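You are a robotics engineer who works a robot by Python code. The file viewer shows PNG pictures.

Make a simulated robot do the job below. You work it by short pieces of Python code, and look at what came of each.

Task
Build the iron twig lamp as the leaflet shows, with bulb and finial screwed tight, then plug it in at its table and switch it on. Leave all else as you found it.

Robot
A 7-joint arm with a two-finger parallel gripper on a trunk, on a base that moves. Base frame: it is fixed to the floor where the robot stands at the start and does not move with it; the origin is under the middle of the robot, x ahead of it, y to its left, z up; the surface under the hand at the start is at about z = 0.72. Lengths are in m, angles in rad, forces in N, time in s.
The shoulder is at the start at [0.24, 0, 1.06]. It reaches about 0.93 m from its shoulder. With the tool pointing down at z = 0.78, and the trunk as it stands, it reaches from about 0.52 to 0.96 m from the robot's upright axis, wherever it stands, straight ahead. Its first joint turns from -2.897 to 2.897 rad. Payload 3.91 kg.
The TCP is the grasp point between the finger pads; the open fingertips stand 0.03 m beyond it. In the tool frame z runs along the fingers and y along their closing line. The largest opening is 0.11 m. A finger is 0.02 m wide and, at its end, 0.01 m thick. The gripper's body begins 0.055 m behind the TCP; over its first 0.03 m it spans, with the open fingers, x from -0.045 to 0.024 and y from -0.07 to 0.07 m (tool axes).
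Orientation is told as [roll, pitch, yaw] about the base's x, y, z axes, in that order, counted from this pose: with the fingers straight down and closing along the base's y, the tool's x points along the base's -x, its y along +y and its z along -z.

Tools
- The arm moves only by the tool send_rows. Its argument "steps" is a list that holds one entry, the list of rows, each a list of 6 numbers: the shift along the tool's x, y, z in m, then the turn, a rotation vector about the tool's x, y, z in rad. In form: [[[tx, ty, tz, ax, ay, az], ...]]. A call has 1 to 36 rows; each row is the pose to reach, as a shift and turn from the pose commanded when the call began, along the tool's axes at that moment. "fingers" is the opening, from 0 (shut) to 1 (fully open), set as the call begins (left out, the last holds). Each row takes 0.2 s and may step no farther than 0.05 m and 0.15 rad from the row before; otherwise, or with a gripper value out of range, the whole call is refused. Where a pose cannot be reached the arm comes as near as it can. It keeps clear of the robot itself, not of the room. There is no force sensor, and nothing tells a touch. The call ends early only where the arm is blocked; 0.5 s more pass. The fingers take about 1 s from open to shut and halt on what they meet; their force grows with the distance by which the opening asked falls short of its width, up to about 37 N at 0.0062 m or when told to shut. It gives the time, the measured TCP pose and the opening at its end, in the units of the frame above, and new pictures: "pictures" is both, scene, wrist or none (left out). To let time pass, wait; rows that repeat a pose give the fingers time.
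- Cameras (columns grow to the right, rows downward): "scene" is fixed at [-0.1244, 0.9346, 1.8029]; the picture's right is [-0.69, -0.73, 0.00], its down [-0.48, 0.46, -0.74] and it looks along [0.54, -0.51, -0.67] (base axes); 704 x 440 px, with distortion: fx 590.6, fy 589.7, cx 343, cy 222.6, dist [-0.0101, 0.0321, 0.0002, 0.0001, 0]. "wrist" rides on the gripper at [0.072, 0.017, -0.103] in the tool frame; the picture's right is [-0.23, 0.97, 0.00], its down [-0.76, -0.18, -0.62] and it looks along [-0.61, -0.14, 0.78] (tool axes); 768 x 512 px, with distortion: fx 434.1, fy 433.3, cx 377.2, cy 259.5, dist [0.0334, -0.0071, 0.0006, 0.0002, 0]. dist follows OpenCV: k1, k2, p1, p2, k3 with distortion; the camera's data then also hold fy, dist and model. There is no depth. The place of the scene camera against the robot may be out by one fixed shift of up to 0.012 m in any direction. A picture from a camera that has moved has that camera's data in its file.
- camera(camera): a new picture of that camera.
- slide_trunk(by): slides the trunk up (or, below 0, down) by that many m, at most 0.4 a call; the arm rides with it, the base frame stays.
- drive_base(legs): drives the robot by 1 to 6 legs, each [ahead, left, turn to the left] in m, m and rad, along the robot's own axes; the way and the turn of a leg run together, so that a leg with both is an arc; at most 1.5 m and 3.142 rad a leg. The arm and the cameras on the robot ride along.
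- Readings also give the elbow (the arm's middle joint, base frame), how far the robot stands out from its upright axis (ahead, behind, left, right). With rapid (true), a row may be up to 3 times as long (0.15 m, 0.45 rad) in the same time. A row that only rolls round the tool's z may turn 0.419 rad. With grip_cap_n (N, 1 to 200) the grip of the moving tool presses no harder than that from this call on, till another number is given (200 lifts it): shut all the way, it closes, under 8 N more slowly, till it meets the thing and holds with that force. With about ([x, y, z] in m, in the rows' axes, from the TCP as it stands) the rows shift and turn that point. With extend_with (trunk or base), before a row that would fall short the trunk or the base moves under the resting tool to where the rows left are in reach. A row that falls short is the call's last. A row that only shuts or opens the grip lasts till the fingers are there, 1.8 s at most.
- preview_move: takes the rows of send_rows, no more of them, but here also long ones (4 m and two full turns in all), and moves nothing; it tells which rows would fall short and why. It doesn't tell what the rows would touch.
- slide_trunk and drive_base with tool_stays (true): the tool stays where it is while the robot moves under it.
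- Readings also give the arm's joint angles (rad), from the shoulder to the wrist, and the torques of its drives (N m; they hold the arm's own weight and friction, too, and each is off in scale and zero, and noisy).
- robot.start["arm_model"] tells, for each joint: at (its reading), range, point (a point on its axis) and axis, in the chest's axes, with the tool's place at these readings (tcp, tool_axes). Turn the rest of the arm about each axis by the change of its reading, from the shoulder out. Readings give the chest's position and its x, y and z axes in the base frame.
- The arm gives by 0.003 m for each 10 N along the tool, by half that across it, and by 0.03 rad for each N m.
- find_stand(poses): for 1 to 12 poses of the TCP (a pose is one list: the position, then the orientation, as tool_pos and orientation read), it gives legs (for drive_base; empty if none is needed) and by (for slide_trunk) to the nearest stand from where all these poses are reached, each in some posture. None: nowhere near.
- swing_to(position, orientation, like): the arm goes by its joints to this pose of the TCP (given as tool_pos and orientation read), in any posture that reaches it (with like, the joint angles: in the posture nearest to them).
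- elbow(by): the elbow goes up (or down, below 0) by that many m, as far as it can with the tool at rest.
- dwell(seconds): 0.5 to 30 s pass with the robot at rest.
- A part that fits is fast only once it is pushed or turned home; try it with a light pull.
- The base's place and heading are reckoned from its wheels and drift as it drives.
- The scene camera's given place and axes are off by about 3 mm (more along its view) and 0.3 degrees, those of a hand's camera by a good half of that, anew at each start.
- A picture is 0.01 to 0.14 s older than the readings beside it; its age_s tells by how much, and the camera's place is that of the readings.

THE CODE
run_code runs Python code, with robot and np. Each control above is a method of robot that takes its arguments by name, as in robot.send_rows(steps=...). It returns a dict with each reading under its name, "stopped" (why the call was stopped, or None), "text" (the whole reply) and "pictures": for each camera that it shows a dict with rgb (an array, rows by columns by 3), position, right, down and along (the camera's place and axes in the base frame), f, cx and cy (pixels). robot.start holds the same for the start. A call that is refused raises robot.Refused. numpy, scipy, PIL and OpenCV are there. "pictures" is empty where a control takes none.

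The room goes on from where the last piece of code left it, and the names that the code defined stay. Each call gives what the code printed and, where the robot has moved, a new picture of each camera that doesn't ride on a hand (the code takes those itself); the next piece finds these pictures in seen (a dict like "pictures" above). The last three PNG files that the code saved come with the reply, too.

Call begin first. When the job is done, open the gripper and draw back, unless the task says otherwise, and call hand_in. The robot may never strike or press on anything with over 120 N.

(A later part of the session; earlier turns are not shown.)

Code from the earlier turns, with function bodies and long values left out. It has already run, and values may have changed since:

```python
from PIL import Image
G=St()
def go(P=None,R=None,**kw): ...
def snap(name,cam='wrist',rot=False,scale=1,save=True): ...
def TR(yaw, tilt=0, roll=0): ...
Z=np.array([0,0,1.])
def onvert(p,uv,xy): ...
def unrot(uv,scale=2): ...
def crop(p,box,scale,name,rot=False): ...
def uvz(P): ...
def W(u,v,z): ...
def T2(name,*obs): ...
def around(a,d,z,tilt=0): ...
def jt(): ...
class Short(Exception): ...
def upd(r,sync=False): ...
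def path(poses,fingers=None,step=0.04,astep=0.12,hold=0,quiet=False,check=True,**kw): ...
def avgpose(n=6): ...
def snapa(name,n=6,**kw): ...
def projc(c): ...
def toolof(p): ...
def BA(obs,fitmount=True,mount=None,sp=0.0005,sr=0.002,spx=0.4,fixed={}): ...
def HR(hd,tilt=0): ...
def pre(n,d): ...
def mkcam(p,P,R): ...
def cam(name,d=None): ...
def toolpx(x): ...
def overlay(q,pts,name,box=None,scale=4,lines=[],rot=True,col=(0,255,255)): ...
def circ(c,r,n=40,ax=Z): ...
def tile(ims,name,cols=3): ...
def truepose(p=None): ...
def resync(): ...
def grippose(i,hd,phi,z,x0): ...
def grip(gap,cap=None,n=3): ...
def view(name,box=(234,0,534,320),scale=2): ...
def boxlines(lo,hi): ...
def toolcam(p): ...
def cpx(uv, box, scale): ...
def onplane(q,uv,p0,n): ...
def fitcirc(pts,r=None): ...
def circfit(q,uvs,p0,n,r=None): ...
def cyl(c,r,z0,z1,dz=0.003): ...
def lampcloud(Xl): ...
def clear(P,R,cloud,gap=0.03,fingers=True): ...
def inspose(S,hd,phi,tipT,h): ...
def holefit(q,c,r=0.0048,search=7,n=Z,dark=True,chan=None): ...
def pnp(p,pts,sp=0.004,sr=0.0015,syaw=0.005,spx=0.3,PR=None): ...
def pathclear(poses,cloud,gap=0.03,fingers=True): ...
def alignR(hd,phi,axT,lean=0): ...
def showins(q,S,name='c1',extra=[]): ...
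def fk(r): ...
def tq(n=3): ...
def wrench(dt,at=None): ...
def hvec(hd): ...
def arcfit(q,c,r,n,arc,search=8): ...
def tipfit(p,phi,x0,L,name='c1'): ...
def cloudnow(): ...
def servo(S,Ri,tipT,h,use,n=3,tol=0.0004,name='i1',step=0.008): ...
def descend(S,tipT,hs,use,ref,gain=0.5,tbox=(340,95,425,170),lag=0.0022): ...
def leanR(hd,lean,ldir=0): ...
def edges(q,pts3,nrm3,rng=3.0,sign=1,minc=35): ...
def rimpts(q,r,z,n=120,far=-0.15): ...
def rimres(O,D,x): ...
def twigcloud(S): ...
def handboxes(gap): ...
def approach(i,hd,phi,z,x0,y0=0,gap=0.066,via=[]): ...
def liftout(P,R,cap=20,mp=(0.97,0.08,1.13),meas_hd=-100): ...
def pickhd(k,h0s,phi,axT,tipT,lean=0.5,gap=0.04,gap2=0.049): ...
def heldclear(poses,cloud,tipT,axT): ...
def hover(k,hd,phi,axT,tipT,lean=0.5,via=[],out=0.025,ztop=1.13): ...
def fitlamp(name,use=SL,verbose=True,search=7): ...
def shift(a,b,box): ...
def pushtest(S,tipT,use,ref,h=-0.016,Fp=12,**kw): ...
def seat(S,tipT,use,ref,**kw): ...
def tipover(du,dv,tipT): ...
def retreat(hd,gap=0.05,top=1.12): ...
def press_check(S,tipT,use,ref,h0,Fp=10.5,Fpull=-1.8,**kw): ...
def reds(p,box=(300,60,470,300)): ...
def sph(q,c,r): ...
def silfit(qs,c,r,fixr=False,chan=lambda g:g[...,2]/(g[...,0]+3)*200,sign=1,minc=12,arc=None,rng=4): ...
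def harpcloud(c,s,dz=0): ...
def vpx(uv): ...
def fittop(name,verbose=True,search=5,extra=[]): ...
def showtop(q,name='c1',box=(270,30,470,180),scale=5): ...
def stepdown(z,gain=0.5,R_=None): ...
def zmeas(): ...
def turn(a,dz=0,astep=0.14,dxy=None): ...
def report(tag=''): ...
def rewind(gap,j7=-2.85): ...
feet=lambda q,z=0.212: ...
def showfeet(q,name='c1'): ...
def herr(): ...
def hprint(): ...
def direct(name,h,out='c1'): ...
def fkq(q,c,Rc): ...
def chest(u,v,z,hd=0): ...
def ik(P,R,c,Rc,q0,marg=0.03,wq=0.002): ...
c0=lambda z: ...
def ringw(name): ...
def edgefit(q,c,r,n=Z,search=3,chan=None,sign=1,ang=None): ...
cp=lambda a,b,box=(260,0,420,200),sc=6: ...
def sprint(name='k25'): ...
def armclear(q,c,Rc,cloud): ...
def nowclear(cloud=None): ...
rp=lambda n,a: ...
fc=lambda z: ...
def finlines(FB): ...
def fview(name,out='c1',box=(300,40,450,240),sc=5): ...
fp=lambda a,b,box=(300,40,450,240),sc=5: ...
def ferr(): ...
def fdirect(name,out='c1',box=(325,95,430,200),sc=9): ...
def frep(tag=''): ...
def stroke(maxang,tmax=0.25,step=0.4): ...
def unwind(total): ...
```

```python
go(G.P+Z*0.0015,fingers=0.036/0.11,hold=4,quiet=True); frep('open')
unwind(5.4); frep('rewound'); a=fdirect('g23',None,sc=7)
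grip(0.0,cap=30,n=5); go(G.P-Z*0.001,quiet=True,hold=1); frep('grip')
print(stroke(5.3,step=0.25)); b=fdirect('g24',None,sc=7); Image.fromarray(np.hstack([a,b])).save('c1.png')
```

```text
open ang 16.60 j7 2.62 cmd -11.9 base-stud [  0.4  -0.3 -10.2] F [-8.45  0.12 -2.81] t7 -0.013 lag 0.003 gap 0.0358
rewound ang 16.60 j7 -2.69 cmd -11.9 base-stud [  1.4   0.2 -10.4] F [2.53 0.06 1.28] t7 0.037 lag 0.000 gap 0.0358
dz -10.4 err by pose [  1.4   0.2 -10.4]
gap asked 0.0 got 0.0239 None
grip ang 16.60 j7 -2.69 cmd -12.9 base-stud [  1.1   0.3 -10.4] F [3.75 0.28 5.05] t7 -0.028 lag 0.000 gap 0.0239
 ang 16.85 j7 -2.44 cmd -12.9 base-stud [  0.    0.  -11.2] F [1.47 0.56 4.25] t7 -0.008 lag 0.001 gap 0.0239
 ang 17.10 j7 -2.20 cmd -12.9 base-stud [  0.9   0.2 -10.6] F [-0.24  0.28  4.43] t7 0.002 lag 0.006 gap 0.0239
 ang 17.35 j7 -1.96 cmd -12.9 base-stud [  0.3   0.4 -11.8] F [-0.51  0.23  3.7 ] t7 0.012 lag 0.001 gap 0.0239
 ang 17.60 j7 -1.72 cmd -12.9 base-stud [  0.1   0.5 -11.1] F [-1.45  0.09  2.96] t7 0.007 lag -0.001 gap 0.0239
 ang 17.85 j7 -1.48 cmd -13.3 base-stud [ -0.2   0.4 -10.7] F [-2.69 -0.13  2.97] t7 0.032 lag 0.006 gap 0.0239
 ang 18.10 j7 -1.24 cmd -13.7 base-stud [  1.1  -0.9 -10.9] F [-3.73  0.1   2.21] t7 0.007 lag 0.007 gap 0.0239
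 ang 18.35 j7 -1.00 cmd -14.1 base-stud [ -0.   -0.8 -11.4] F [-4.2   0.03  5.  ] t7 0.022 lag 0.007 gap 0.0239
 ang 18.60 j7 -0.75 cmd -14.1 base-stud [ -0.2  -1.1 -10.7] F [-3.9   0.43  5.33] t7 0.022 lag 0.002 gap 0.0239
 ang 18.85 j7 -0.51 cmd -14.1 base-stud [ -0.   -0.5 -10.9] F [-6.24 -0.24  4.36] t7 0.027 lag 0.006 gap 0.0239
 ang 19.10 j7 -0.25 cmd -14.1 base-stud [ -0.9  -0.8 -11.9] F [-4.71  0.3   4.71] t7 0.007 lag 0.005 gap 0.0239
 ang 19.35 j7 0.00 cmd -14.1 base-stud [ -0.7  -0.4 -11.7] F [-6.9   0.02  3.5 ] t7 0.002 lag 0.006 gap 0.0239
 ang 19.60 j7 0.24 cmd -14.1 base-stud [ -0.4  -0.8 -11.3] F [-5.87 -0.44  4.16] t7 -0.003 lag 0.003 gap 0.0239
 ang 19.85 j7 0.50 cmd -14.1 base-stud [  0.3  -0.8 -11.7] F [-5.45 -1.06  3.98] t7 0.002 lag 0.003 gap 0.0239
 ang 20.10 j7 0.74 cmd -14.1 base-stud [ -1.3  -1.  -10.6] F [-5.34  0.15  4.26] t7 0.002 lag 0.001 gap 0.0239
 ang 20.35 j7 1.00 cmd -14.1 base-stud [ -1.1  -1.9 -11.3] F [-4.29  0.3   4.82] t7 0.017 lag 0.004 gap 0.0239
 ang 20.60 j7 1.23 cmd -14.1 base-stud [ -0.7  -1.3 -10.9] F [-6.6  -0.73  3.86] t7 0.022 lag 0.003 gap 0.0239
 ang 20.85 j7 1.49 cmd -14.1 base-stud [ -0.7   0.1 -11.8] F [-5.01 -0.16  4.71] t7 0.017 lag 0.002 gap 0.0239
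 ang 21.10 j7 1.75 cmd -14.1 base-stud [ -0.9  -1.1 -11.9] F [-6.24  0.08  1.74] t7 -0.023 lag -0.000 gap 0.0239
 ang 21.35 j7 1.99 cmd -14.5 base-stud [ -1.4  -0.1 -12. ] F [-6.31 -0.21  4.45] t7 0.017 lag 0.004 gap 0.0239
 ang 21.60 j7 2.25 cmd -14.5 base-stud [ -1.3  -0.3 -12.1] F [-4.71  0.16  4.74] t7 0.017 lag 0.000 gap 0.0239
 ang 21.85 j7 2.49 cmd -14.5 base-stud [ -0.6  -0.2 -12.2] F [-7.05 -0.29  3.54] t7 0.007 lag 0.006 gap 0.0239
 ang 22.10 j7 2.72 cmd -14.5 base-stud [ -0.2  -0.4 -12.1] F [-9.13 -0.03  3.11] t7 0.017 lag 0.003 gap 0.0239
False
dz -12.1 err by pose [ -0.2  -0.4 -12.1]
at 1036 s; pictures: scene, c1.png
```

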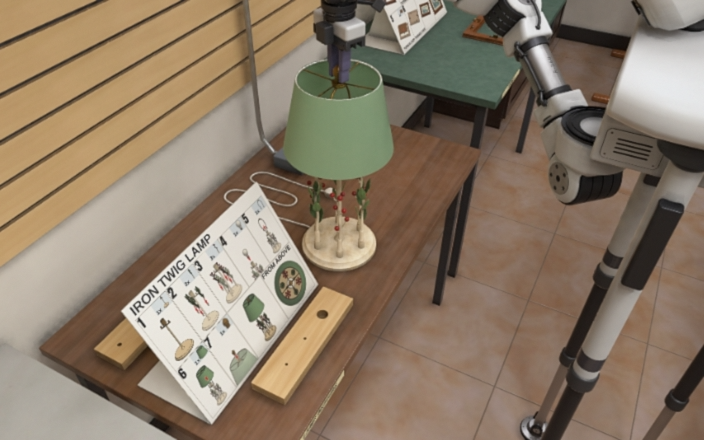

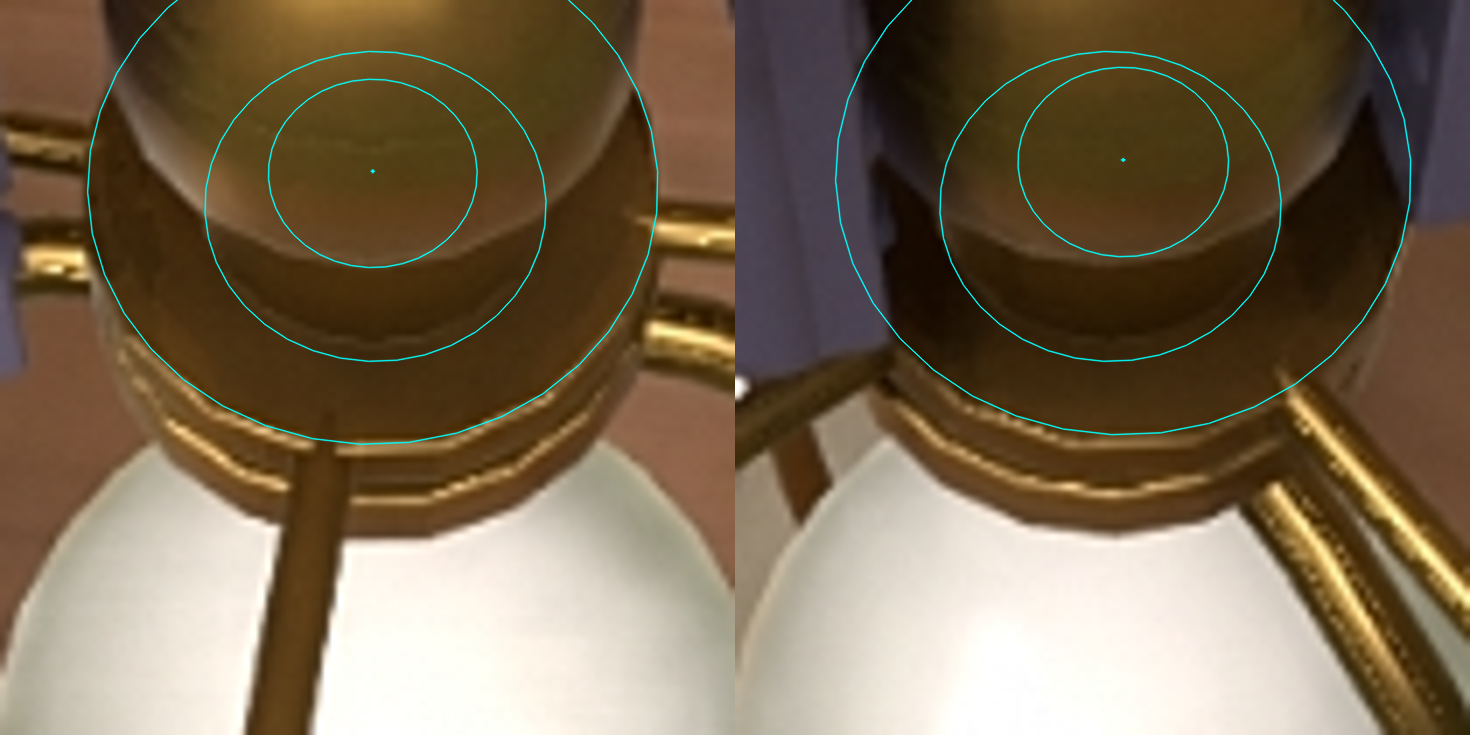

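```python
go(G.P+Z*0.0018,fingers=0.036/0.11,hold=4,quiet=True); frep('open')
unwind(5.5); frep('rewound'); a=fdirect('g25',None,sc=7)
grip(0.0,cap=30,n=5); go(G.P-Z*0.001,quiet=True,hold=1); frep('grip')
print(stroke(5.3,step=0.25)); b=fdirect('g26',None,sc=7); Image.fromarray(np.hstack([a,b])).save('c1.png')
```

```text
open ang 22.10 j7 2.72 cmd -12.7 base-stud [  0.3   0.3 -11.6] F [-8.88  0.14 -3.22] t7 -0.013 lag 0.005 gap 0.0355
rewound ang 22.10 j7 -2.68 cmd -12.7 base-stud [  1.    1.1 -11.3] F [3.1  0.14 1.57] t7 0.022 lag 0.002 gap 0.0355
dz -11.3 err by pose [  1.    1.1 -11.3]
gap asked 0.0 got 0.0238 None
grip ang 22.10 j7 -2.68 cmd -13.7 base-stud [  0.9   0.9 -11.3] F [ 3.36 -0.4   5.03] t7 -0.013 lag 0.002 gap 0.0238
 ang 22.35 j7 -2.44 cmd -13.7 base-stud [ -0.5   1.  -12.3] F [1.47 0.37 5.18] t7 -0.008 lag 0.001 gap 0.0238
 ang 22.60 j7 -2.20 cmd -13.7 base-stud [  0.2   0.1 -12.2] F [0.99 0.46 4.06] t7 0.012 lag 0.006 gap 0.0238
 ang 22.85 j7 -1.96 cmd -13.7 base-stud [ -0.1   0.3 -12.2] F [1.01 0.5  4.42] t7 -0.038 lag 0.003 gap 0.0238
 ang 23.10 j7 -1.72 cmd -13.7 base-stud [ -0.1   0.1 -11.9] F [-2.34 -0.04  3.06] t7 0.012 lag -0.002 gap 0.0238
 ang 23.35 j7 -1.48 cmd -13.7 base-stud [  0.1   0.4 -12.1] F [-3.1   0.    2.58] t7 0.017 lag 0.003 gap 0.0238
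 ang 23.60 j7 -1.25 cmd -14.1 base-stud [ -0.   -0.5 -12.5] F [-4.48  0.37  2.5 ] t7 0.027 lag 0.002 gap 0.0238
 ang 23.85 j7 -1.00 cmd -14.5 base-stud [  0.1  -0.7 -11.9] F [-5.32  0.01  4.8 ] t7 0.017 lag 0.004 gap 0.0238
 ang 24.10 j7 -0.74 cmd -14.5 base-stud [  0.2  -0.2 -12.7] F [-5.32  0.8   2.27] t7 0.017 lag 0.005 gap 0.0238
 ang 24.35 j7 -0.51 cmd -14.9 base-stud [  0.5  -0.5 -11.7] F [-5.63  0.16  4.51] t7 0.017 lag 0.001 gap 0.0238
 ang 24.60 j7 -0.25 cmd -14.9 base-stud [  0.1  -0.  -12.8] F [-4.45 -0.12  5.1 ] t7 0.012 lag -0.000 gap 0.0238
 ang 24.85 j7 -0.01 cmd -14.9 base-stud [ -0.1  -0.5 -12.1] F [-5.88 -0.4   4.56] t7 0.032 lag -0.001 gap 0.0238
 ang 25.10 j7 0.25 cmd -14.9 base-stud [  0.6  -0.9 -12.2] F [-4.33  0.46  5.21] t7 0.027 lag 0.004 gap 0.0238
 ang 25.35 j7 0.50 cmd -14.9 base-stud [ -0.6  -2.1 -13.1] F [-6.31  0.25  1.59] t7 0.032 lag 0.002 gap 0.0238
 ang 25.60 j7 0.76 cmd -15.3 base-stud [ -0.7  -1.3 -12.3] F [-3.96  0.26  5.65] t7 0.012 lag 0.003 gap 0.0238
 ang 25.85 j7 0.99 cmd -15.3 base-stud [ -1.1  -1.2 -12.3] F [-5.68 -0.4   4.46] t7 0.017 lag 0.002 gap 0.0238
 ang 26.10 j7 1.25 cmd -15.3 base-stud [ -0.3  -0.9 -12. ] F [-4.64 -0.14  4.69] t7 -0.003 lag 0.001 gap 0.0238
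 ang 26.35 j7 1.49 cmd -15.3 base-stud [ -0.9  -1.  -12.5] F [-5.73  0.28  4.55] t7 0.007 lag -0.001 gap 0.0238
 ang 26.60 j7 1.75 cmd -15.3 base-stud [ -0.1  -1.2 -12.9] F [-4.97 -0.62  4.29] t7 0.002 lag 0.004 gap 0.0238
 ang 26.85 j7 2.00 cmd -15.3 base-stud [ -0.6  -1.  -12.9] F [-5.44 -0.87  4.26] t7 -0.003 lag 0.002 gap 0.0238
 ang 27.10 j7 2.24 cmd -15.3 base-stud [ -0.7  -0.6 -12.1] F [-4.35 -0.02  4.58] t7 0.027 lag 0.001 gap 0.0238
 ang 27.35 j7 2.50 cmd -15.3 base-stud [ -0.1  -1.  -12.3] F [-3.87  0.43  5.52] t7 0.027 lag -0.000 gap 0.0238
 ang 27.60 j7 2.73 cmd -15.3 base-stud [  0.1  -1.  -13. ] F [-6.38 -0.37  4.71] t7 0.022 lag 0.001 gap 0.0238
False
dz -13.0 err by pose [  0.1  -1.  -13. ]
at 1082 s; pictures: scene, c1.png
```

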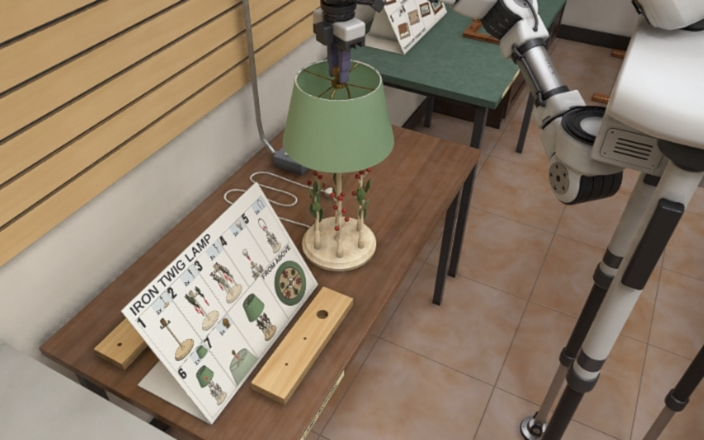

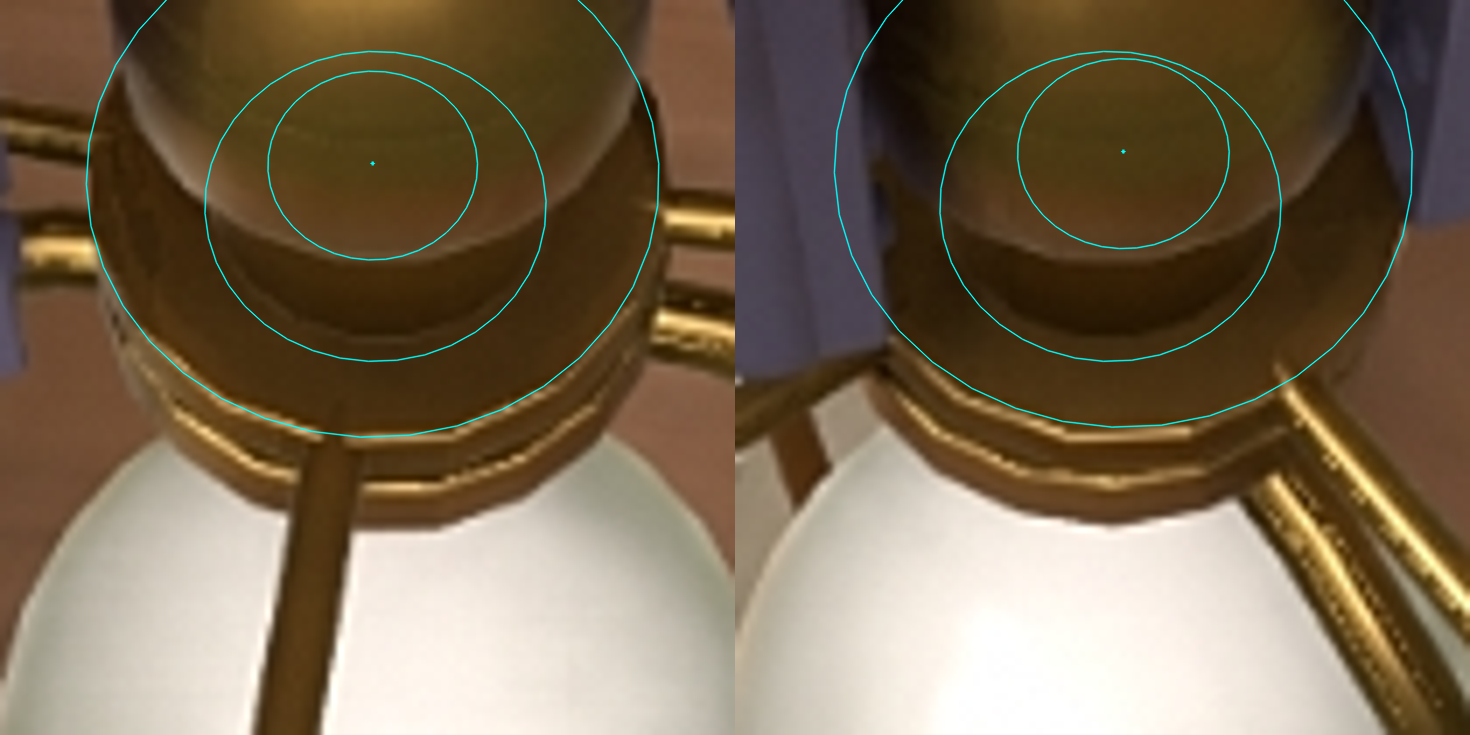

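```python
go(G.P+Z*0.0022,fingers=0.036/0.11,hold=4,quiet=True); frep('open')
s1=snap('s23','scene',save=False)
unwind(5.5); frep('rewound'); a=fdirect('g27',None,sc=7)
grip(0.0,cap=30,n=5); go(G.P-Z*0.001,quiet=True,hold=1); frep('grip')
print(stroke(1.55,step=0.2,tmax=0.15)); b=fdirect('g28',None,sc=7); Image.fromarray(np.hstack([a,b])).save('c1.png')
s2=snap('s24','scene',save=False)
Image.fromarray(np.hstack([np.array(Image.fromarray(x['rgb']).crop((270,40,410,200)).resize((700,800),Image.BICUBIC)) for x in (s1,s2)])).save('c2.png')
```

```text
open ang 27.60 j7 2.73 cmd -13.1 base-stud [  1.2  -0.3 -11.9] F [-7.29  0.03 -2.27] t7 -0.028 lag 0.001 gap 0.0357
rewound ang 27.60 j7 -2.69 cmd -13.1 base-stud [  0.9  -0.4 -11.6] F [2.67 0.05 1.54] t7 0.027 lag -0.001 gap 0.0357
dz -11.6 err by pose [  0.9  -0.4 -11.6]
gap asked 0.0 got 0.0235 None
grip ang 27.60 j7 -2.69 cmd -14.1 base-stud [  1.1  -0.4 -11.5] F [4.5  0.1  5.08] t7 -0.013 lag -0.001 gap 0.0235
 ang 27.80 j7 -2.50 cmd -14.1 base-stud [  1.2   0.  -12.4] F [ 1.76 -0.03  4.78] t7 0.182 lag -0.006 gap 0.0234
True
dz -12.4 err by pose [  1.2   0.  -12.4]
at 1097 s; pictures: scene, c1.png, c2.png
```

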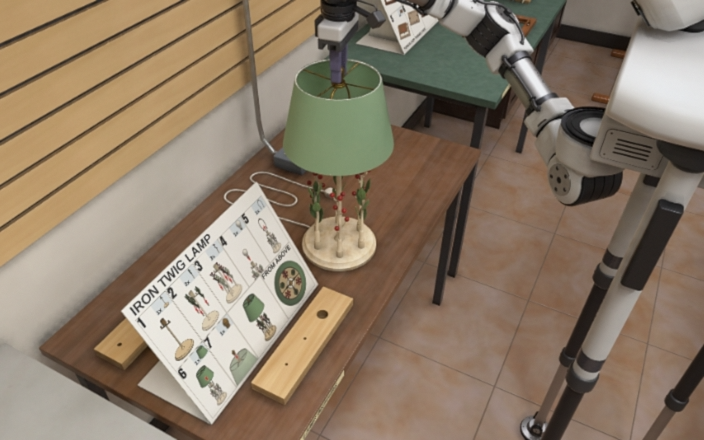

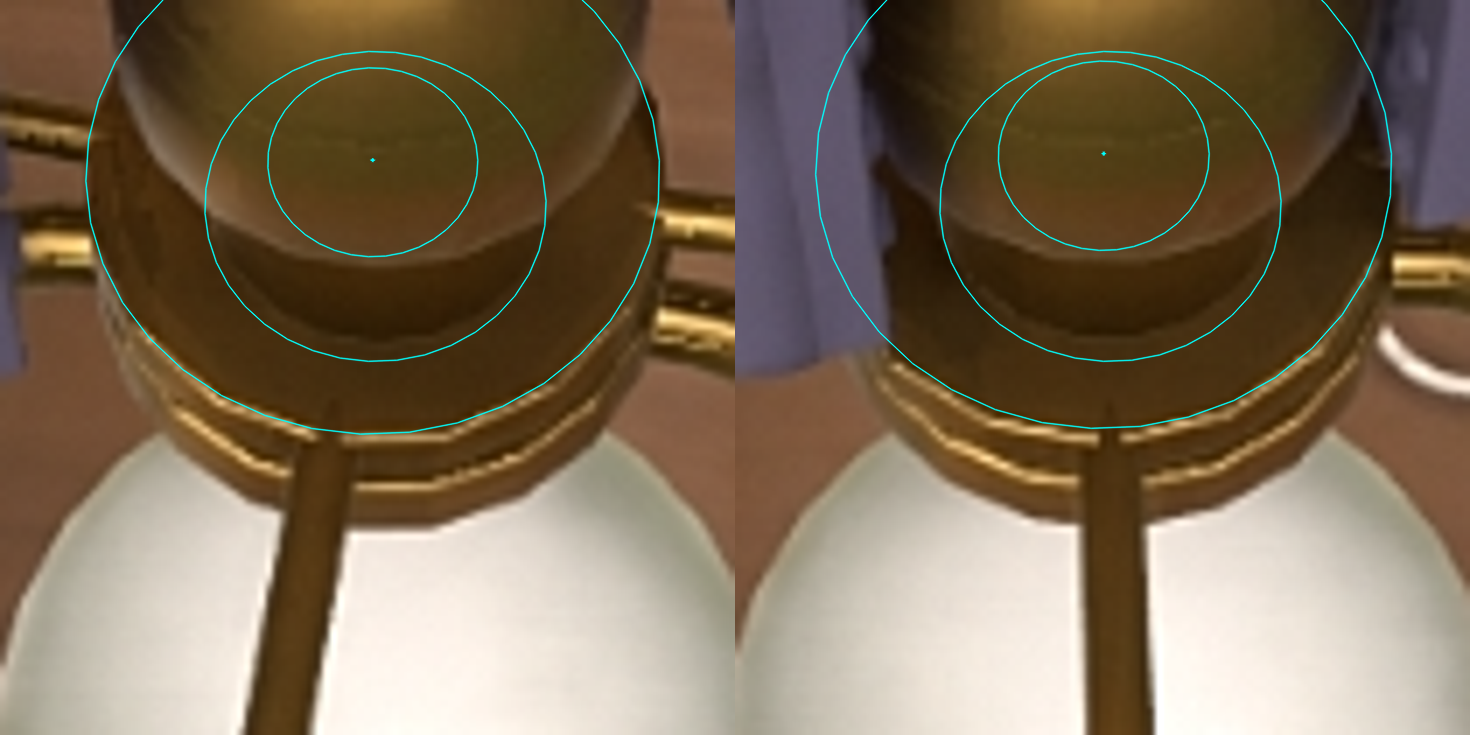

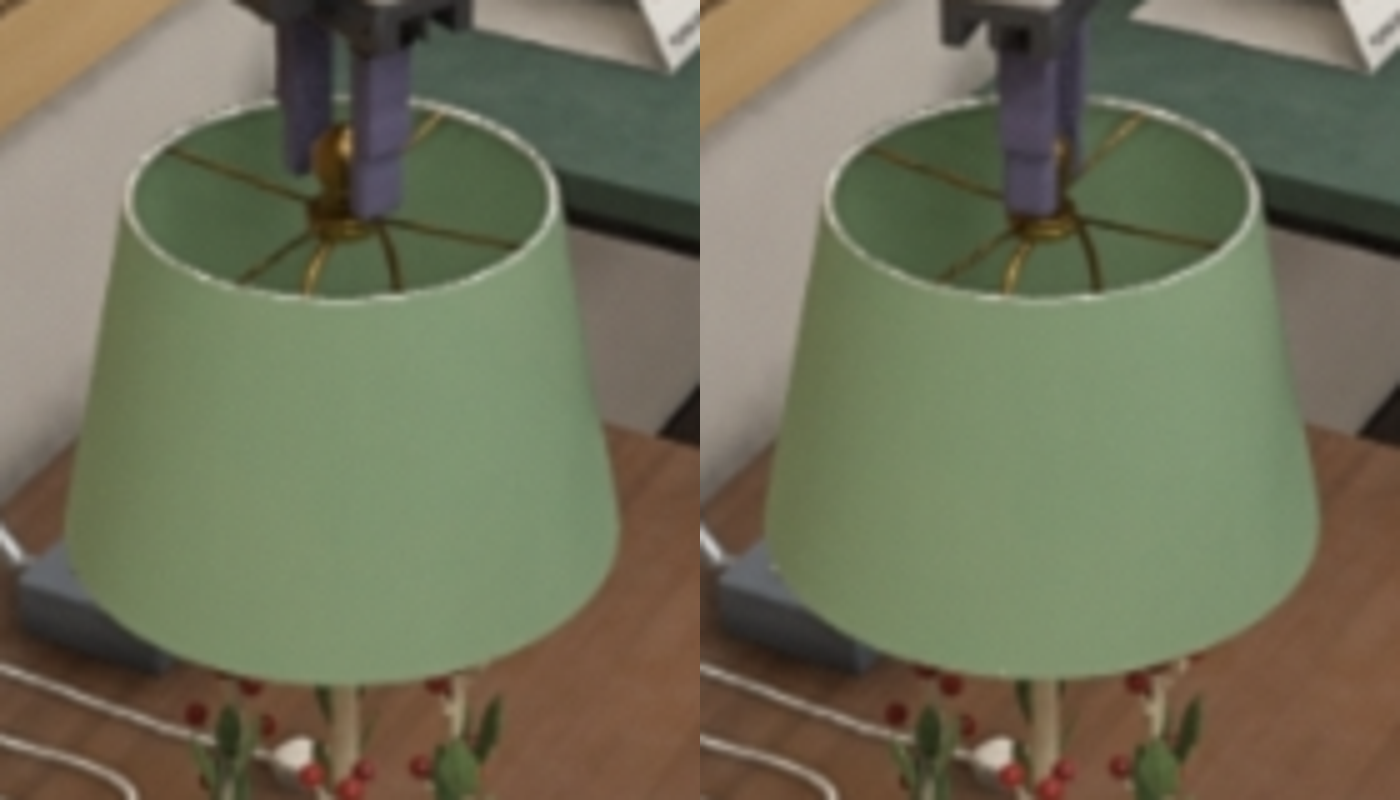

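```python
for i in range(8):
    turn(0.01); G.ang+=0.01; F,t7,e,lag=frep()
    if t7>0.45: break
snap('g29',save=False)
Image.fromarray(np.hstack([overlay(toolcam(G.pics[n]),[],None,box=(270,0,490,230),scale=3) for n in ('g28','g29')])).save('c1.png')
```

```text
ang 27.81 j7 -2.48 cmd -14.1 base-stud [  0.6   0.2 -12.3] F [3.38 0.58 5.71] t7 0.127 lag -0.001 gap 0.0234
 ang 27.82 j7 -2.47 cmd -14.1 base-stud [  0.6  -0.1 -12.6] F [2.28 0.41 5.53] t7 0.057 lag 0.001 gap 0.0234
 ang 27.83 j7 -2.46 cmd -14.1 base-stud [  0.4   0.6 -13. ] F [2.99 0.8  5.54] t7 0.012 lag 0.000 gap 0.0234
 ang 27.84 j7 -2.45 cmd -14.1 base-stud [  0.6   0.2 -12.4] F [2.43 0.66 5.35] t7 0.012 lag 0.001 gap 0.0234
 ang 27.85 j7 -2.44 cmd -14.1 base-stud [  0.3   0.6 -12. ] F [2.73 0.75 5.63] t7 0.007 lag 0.003 gap 0.0234
 ang 27.86 j7 -2.43 cmd -14.1 base-stud [  0.5   0.  -12.5] F [2.53 0.91 5.34] t7 0.002 lag 0.003 gap 0.0234
 ang 27.87 j7 -2.42 cmd -14.1 base-stud [  0.7  -0.3 -12.4] F [2.68 0.83 5.53] t7 0.012 lag 0.003 gap 0.0234
 ang 27.88 j7 -2.41 cmd -14.1 base-stud [  0.8  -0.3 -12.8] F [3.03 0.72 5.62] t7 0.032 lag 0.005 gap 0.0234
at 1106 s; pictures: scene, c1.png
```

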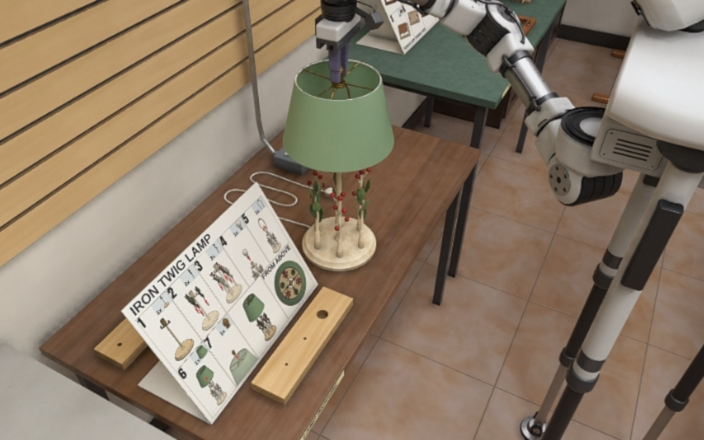

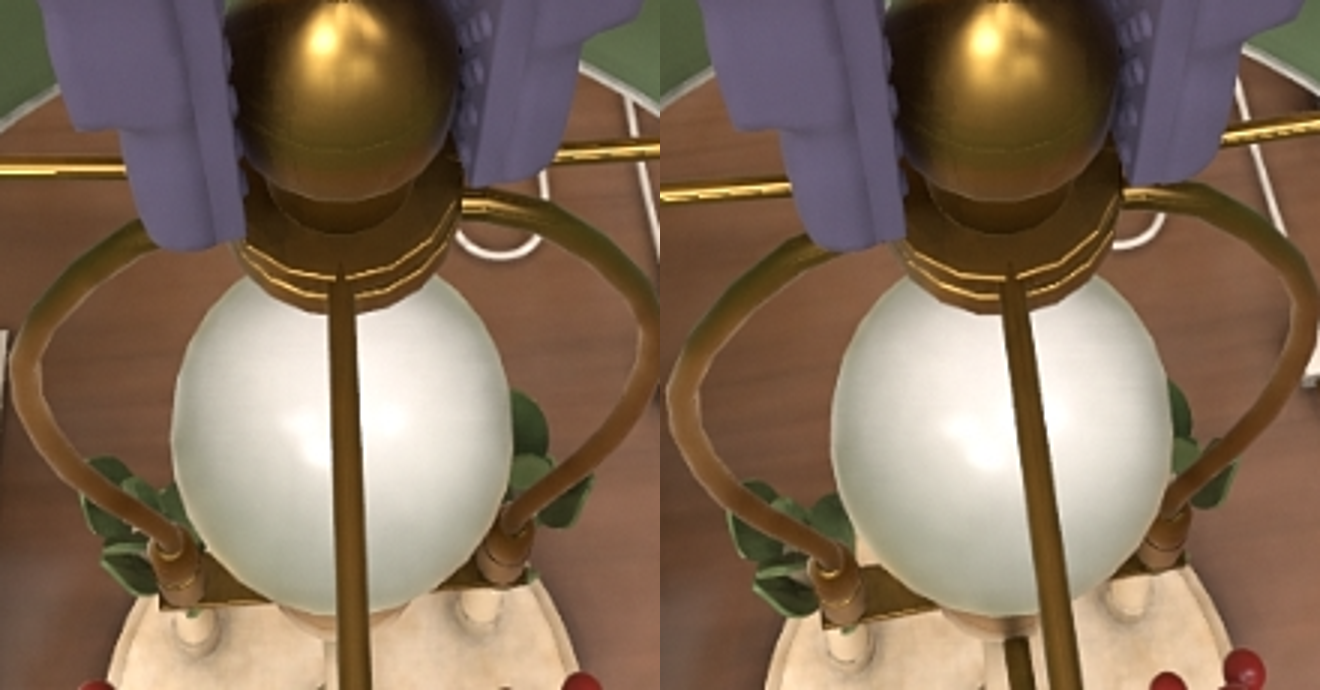

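```python
print(stroke(1.0,step=0.08,tmax=0.2)); b=fdirect('g30',sc=7)
```

```text
ang 27.96 j7 -2.34 cmd -14.1 base-stud [  0.5   0.3 -12.1] F [2.52 0.43 4.45] t7 0.047 lag -0.003 gap 0.0234
 ang 28.04 j7 -2.26 cmd -14.1 base-stud [  0.6  -0.1 -12.7] F [1.53 0.29 4.07] t7 0.037 lag -0.002 gap 0.0234
 ang 28.12 j7 -2.18 cmd -14.1 base-stud [  0.8  -0.8 -13. ] F [1.38 0.81 4.92] t7 0.027 lag 0.001 gap 0.0234
 ang 28.20 j7 -2.11 cmd -14.1 base-stud [  0.6   0.1 -11.9] F [0.83 0.63 4.75] t7 0.027 lag -0.005 gap 0.0234
 ang 28.28 j7 -2.03 cmd -14.1 base-stud [  0.5  -0.4 -12.6] F [1.22 0.47 4.38] t7 0.062 lag 0.004 gap 0.0234
 ang 28.36 j7 -1.96 cmd -14.1 base-stud [  1.   -0.5 -12.3] F [1.55 0.7  4.25] t7 0.042 lag -0.006 gap 0.0234
 ang 28.44 j7 -1.88 cmd -14.1 base-stud [  0.7  -0.5 -13. ] F [-0.15  0.35  4.01] t7 0.052 lag -0.003 gap 0.0234
 ang 28.52 j7 -1.80 cmd -14.1 base-stud [  0.3  -0.5 -12.8] F [-0.5   0.09  3.81] t7 0.047 lag 0.002 gap 0.0234
 ang 28.60 j7 -1.73 cmd -14.1 base-stud [  0.9  -0.2 -12.2] F [-2.68  0.01 -0.78] t7 0.007 lag -0.006 gap 0.0234
 ang 28.68 j7 -1.66 cmd -14.5 base-stud [  0.9  -0.1 -12.9] F [-1.92  0.31  2.71] t7 0.252 lag -0.005 gap 0.0234
True
dz -12.9 err by pose [  0.9  -0.1 -12.9]
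at 1118 s; pictures: scene, c1.png
```

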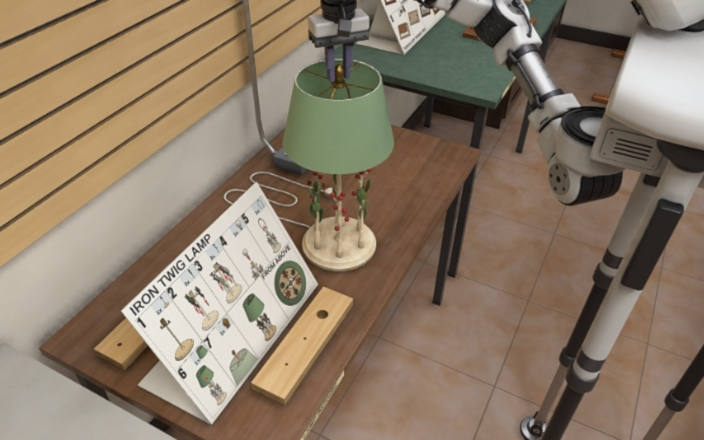

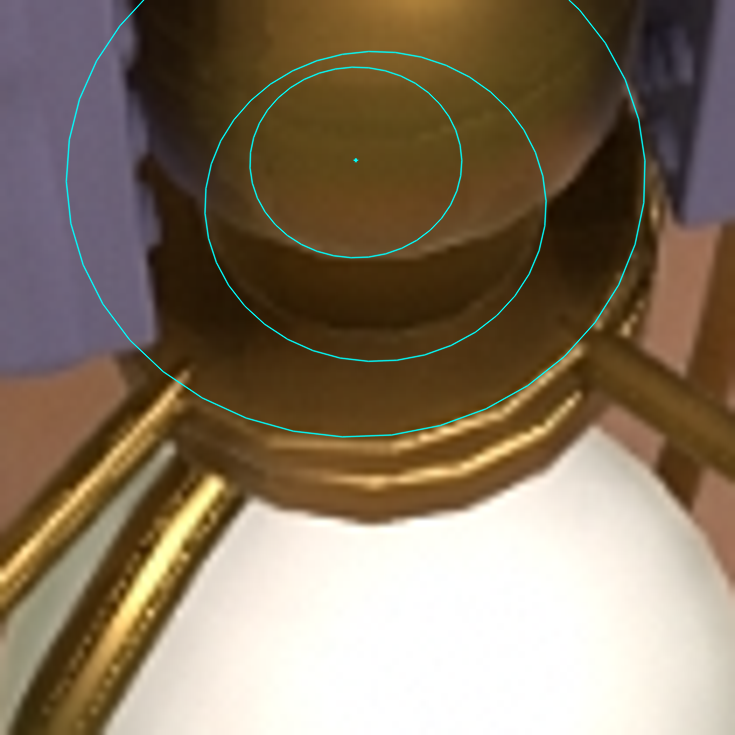

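```python
for i in range(8):
    turn(0.01); G.ang+=0.01; F,t7,e,lag=frep()
    if t7>0.5: break
snap('g31',save=False)
Image.fromarray(np.hstack([overlay(toolcam(G.pics[n]),[],None,box=(270,0,490,230),scale=3) for n in ('g30','g31')])).save('c1.png')
```

```text
ang 28.69 j7 -1.65 cmd -14.5 base-stud [ -0.    0.1 -12. ] F [-2.1   0.22  2.61] t7 0.132 lag -0.008 gap 0.0234
 ang 28.70 j7 -1.63 cmd -14.5 base-stud [  1.1  -0.1 -12.7] F [-2.59  0.14  2.57] t7 0.137 lag -0.004 gap 0.0234
 ang 28.71 j7 -1.62 cmd -14.5 base-stud [  0.7  -0.5 -12.8] F [-2.83  0.56  2.46] t7 0.112 lag -0.007 gap 0.0234
 ang 28.72 j7 -1.61 cmd -14.5 base-stud [  0.7  -0.1 -12.8] F [-2.26  0.35  2.85] t7 0.107 lag -0.006 gap 0.0234
 ang 28.73 j7 -1.61 cmd -14.5 base-stud [  0.1   0.4 -12.5] F [-1.81  0.5   3.27] t7 0.082 lag -0.007 gap 0.0234
 ang 28.74 j7 -1.59 cmd -14.5 base-stud [  0.6   0.2 -12.6] F [-2.23  0.48  2.67] t7 0.092 lag -0.004 gap 0.0234
 ang 28.75 j7 -1.59 cmd -14.5 base-stud [  1.1   0.  -12.6] F [-2.33  0.45  2.77] t7 0.072 lag -0.005 gap 0.0234
 ang 28.76 j7 -1.58 cmd -14.5 base-stud [ -0.1  -0.4 -12.8] F [-2.18  0.57  2.96] t7 0.072 lag -0.007 gap 0.0234
at 1127 s; pictures: scene, c1.png
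```

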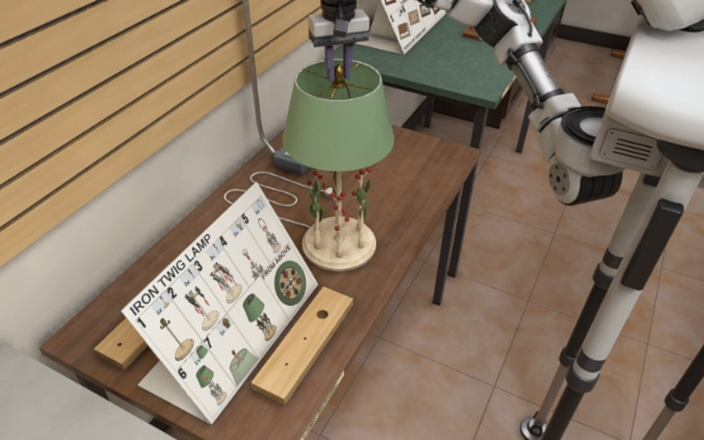

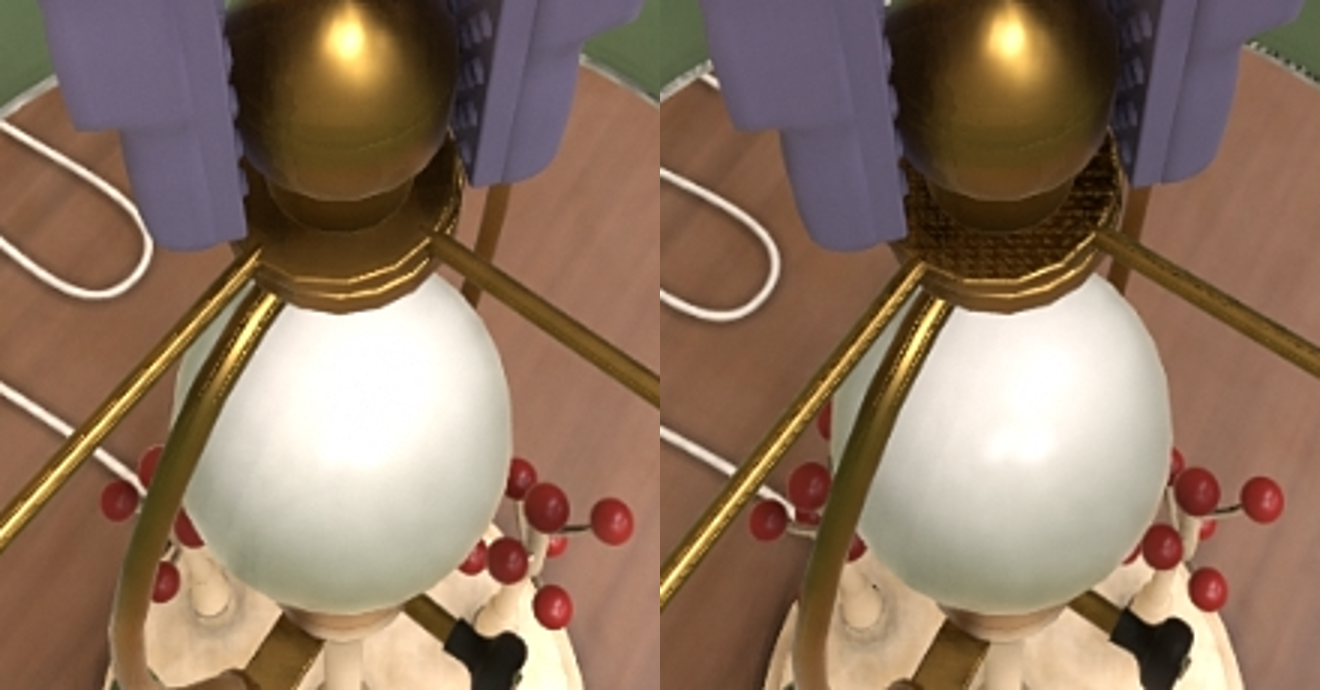

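```python
print(stroke(1.5,step=0.1,tmax=0.45)); b=fdirect('g32',sc=7)
```

```text
ang 28.86 j7 -1.48 cmd -14.5 base-stud [  0.8   0.1 -13. ] F [-2.1   0.57  2.51] t7 0.077 lag -0.005 gap 0.0234
 ang 28.96 j7 -1.39 cmd -14.9 base-stud [  0.5  -0.9 -12.2] F [-4.6   0.49  1.85] t7 0.137 lag -0.005 gap 0.0234
 ang 29.06 j7 -1.29 cmd -15.3 base-stud [ -0.1   0.1 -13. ] F [-3.39 -0.26  5.08] t7 0.102 lag -0.001 gap 0.0234
 ang 29.16 j7 -1.19 cmd -15.3 base-stud [  0.1  -0.2 -12.5] F [-5.31 -0.04  1.59] t7 0.087 lag 0.001 gap 0.0234
 ang 29.26 j7 -1.10 cmd -15.7 base-stud [ -0.9   0.4 -12.7] F [-5.59  0.12  4.62] t7 0.077 lag -0.005 gap 0.0234
 ang 29.36 j7 -0.99 cmd -15.7 base-stud [  0.3   0.2 -13.2] F [-5.43  0.58  4.44] t7 0.047 lag -0.002 gap 0.0234
 ang 29.46 j7 -0.90 cmd -15.7 base-stud [  0.4   0.2 -14. ] F [-5.28  0.14  4.38] t7 0.052 lag -0.005 gap 0.0234
 ang 29.56 j7 -0.80 cmd -15.7 base-stud [  0.2  -0.1 -13.4] F [-5.12  0.12  4.48] t7 0.042 lag -0.002 gap 0.0234
 ang 29.66 j7 -0.70 cmd -15.7 base-stud [  0.   -0.1 -13.7] F [-5.65 -0.35  4.23] t7 0.057 lag -0.000 gap 0.0234
 ang 29.76 j7 -0.60 cmd -15.7 base-stud [ -0.1  -0.5 -13.4] F [-5.23 -0.22  4.41] t7 0.072 lag -0.004 gap 0.0234
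 ang 29.86 j7 -0.50 cmd -15.7 base-stud [  0.3  -0.5 -13.7] F [-6.66 -0.4   3.34] t7 0.067 lag -0.003 gap 0.0234
 ang 29.96 j7 -0.40 cmd -15.7 base-stud [  0.5  -1.1 -13.4] F [-5.79  0.27  1.81] t7 0.032 lag -0.004 gap 0.0234
 ang 30.06 j7 -0.30 cmd -16.1 base-stud [  0.1   0.2 -13.6] F [-5.73 -0.32  3.91] t7 0.117 lag -0.001 gap 0.0234
 ang 30.16 j7 -0.19 cmd -16.1 base-stud [  0.   -1.2 -13.7] F [-4.92 -0.11  4.4 ] t7 0.142 lag -0.003 gap 0.0234
 ang 30.26 j7 -0.10 cmd -16.1 base-stud [  0.4  -1.1 -13.5] F [-5.45 -0.12  4.03] t7 0.132 lag 0.000 gap 0.0234
False
dz -13.5 err by pose [  0.4  -1.1 -13.5]
at 1147 s; pictures: scene, c1.png
```

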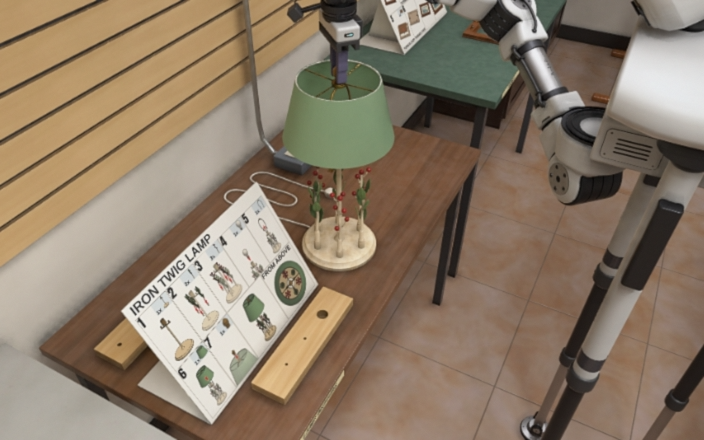

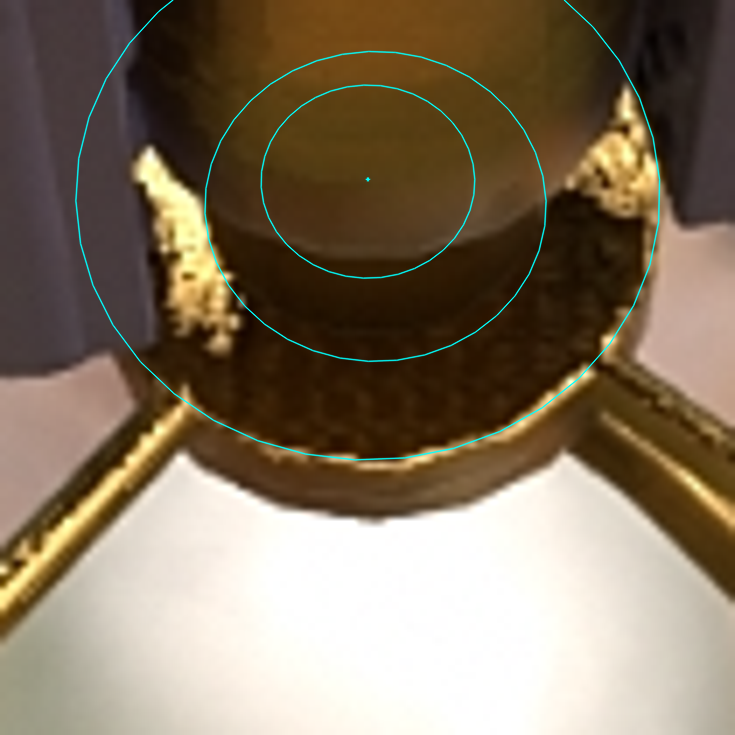

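```python
print(stroke(1.45,step=0.1,tmax=0.4)); b=fdirect('g33',sc=7)
```

```text
ang 30.36 j7 -0.01 cmd -16.1 base-stud [ -0.1  -0.8 -13.1] F [-5.52 -0.7   4.32] t7 0.132 lag -0.001 gap 0.0234
 ang 30.46 j7 0.11 cmd -16.1 base-stud [ -0.8  -1.1 -13.7] F [-3.87 -0.06  5.08] t7 0.102 lag -0.007 gap 0.0234
 ang 30.56 j7 0.21 cmd -16.1 base-stud [  0.4  -0.5 -13.6] F [-4.57 -0.45  4.8 ] t7 0.137 lag -0.003 gap 0.0234
 ang 30.66 j7 0.30 cmd -16.1 base-stud [ -0.3  -1.6 -13.8] F [-4.86 -0.5   4.46] t7 0.142 lag -0.003 gap 0.0234
 ang 30.76 j7 0.39 cmd -16.1 base-stud [ -0.7  -0.6 -13.4] F [-5.92 -0.87  4.14] t7 0.167 lag -0.007 gap 0.0234
 ang 30.86 j7 0.51 cmd -16.1 base-stud [  0.   -0.7 -13.3] F [-3.27 -0.15  4.95] t7 0.137 lag -0.003 gap 0.0234
 ang 30.96 j7 0.61 cmd -16.1 base-stud [ -1.3  -0.9 -14.1] F [-4.72 -0.55  4.17] t7 0.172 lag -0.004 gap 0.0234
 ang 31.06 j7 0.70 cmd -16.1 base-stud [ -0.7  -0.9 -13.8] F [-5.65 -0.59  4.16] t7 0.132 lag -0.001 gap 0.0234
 ang 31.16 j7 0.79 cmd -16.1 base-stud [ -0.1  -1.1 -14.2] F [-5.46 -1.07  4.29] t7 0.162 lag -0.004 gap 0.0234
 ang 31.26 j7 0.92 cmd -16.1 base-stud [ -0.5  -0.8 -13.9] F [-4.29 -0.54  4.35] t7 0.162 lag -0.003 gap 0.0234
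 ang 31.36 j7 1.00 cmd -16.1 base-stud [ -0.3  -0.7 -13.2] F [-4.65 -0.48  2.32] t7 0.137 lag -0.006 gap 0.0234
 ang 31.46 j7 1.10 cmd -16.5 base-stud [ -0.1  -0.6 -13.6] F [-5.48 -0.65  3.93] t7 0.192 lag -0.001 gap 0.0234
 ang 31.56 j7 1.19 cmd -16.5 base-stud [ -0.7  -0.6 -13.6] F [-5.73 -0.72  3.74] t7 0.202 lag -0.006 gap 0.0235
 ang 31.66 j7 1.30 cmd -16.5 base-stud [ -1.2  -0.3 -13.6] F [-6.64 -0.09  1.38] t7 0.182 lag -0.006 gap 0.0235
 ang 31.76 j7 1.40 cmd -16.9 base-stud [ -1.7   0.5 -14.2] F [-7.71  0.85  0.74] t7 0.127 lag -0.003 gap 0.0235
False
dz -14.2 err by pose [ -1.8   0.6 -14.2]
at 1167 s; pictures: scene, c1.png
```

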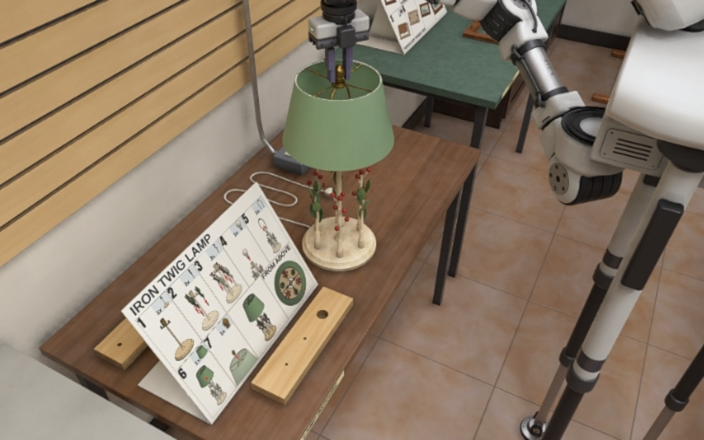

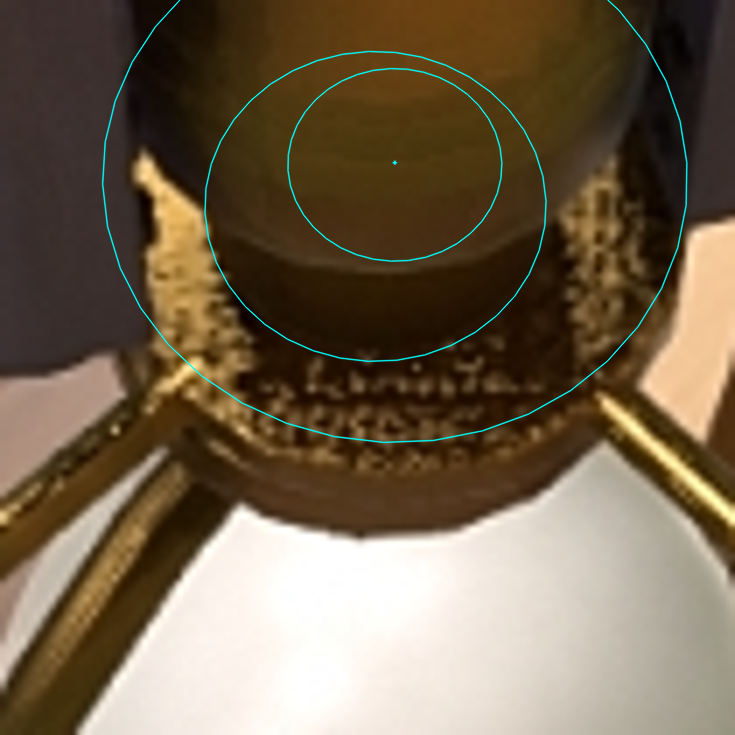

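```python
print(stroke(1.35,step=0.1,tmax=0.4)); b=fdirect('g34',sc=7)
```

```text
ang 31.86 j7 1.50 cmd -17.3 base-stud [ -0.8  -1.  -15.1] F [-6.88  0.96  3.46] t7 0.227 lag -0.003 gap 0.0235
 ang 31.96 j7 1.60 cmd -17.3 base-stud [ -0.4  -0.7 -14.9] F [-6.4   0.19  0.89] t7 0.207 lag -0.003 gap 0.0235
 ang 32.06 j7 1.70 cmd -17.7 base-stud [ -1.9  -0.3 -15.6] F [-5.33  1.25  4.45] t7 0.142 lag -0.004 gap 0.0235
 ang 32.16 j7 1.80 cmd -17.7 base-stud [ -0.5  -0.5 -15.9] F [-6.74 -0.01  0.83] t7 0.207 lag -0.003 gap 0.0235
 ang 32.26 j7 1.90 cmd -18.1 base-stud [ -1.4   0.  -15.7] F [-7.18  1.14  3.69] t7 0.202 lag -0.006 gap 0.0235
 ang 32.36 j7 2.00 cmd -18.1 base-stud [ -1.2  -0.5 -15.5] F [-6.09 -0.17  3.58] t7 0.167 lag -0.005 gap 0.0233
 ang 32.46 j7 2.09 cmd -18.1 base-stud [ -0.7  -0.4 -16.2] F [-7.06  0.36  1.62] t7 0.122 lag -0.000 gap 0.0233
 ang 32.56 j7 2.21 cmd -18.5 base-stud [ -0.3   0.1 -15.6] F [-5.09 -0.33  1.44] t7 0.217 lag -0.003 gap 0.0233
 ang 32.66 j7 2.31 cmd -18.9 base-stud [ -0.6   0.5 -16.4] F [-5.59 -0.25  4.02] t7 0.167 lag -0.004 gap 0.0233
 ang 32.76 j7 2.40 cmd -18.9 base-stud [ -0.5   0.7 -16.9] F [-6.34 -0.16  3.36] t7 0.167 lag -0.009 gap 0.0233
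 ang 32.86 j7 2.49 cmd -18.9 base-stud [ -1.3   1.2 -16.8] F [-6.49  0.08  1.56] t7 0.177 lag -0.005 gap 0.0233
 ang 32.96 j7 2.59 cmd -19.3 base-stud [ -0.1  -0.2 -17.7] F [-7.53 -0.1   1.32] t7 0.187 lag -0.005 gap 0.0233
 ang 33.06 j7 2.68 cmd -19.7 base-stud [ -1.9   0.9 -18.1] F [-8.23  0.18  3.47] t7 0.152 lag -0.004 gap 0.0233
 ang 33.16 j7 2.78 cmd -19.7 base-stud [ -1.1   0.6 -18. ] F [-8.24  0.4   1.55] t7 0.167 lag -0.002 gap 0.0233
False
dz -18.0 err by pose [ -1.1   0.6 -18. ]
at 1186 s; pictures: scene, c1.png
```

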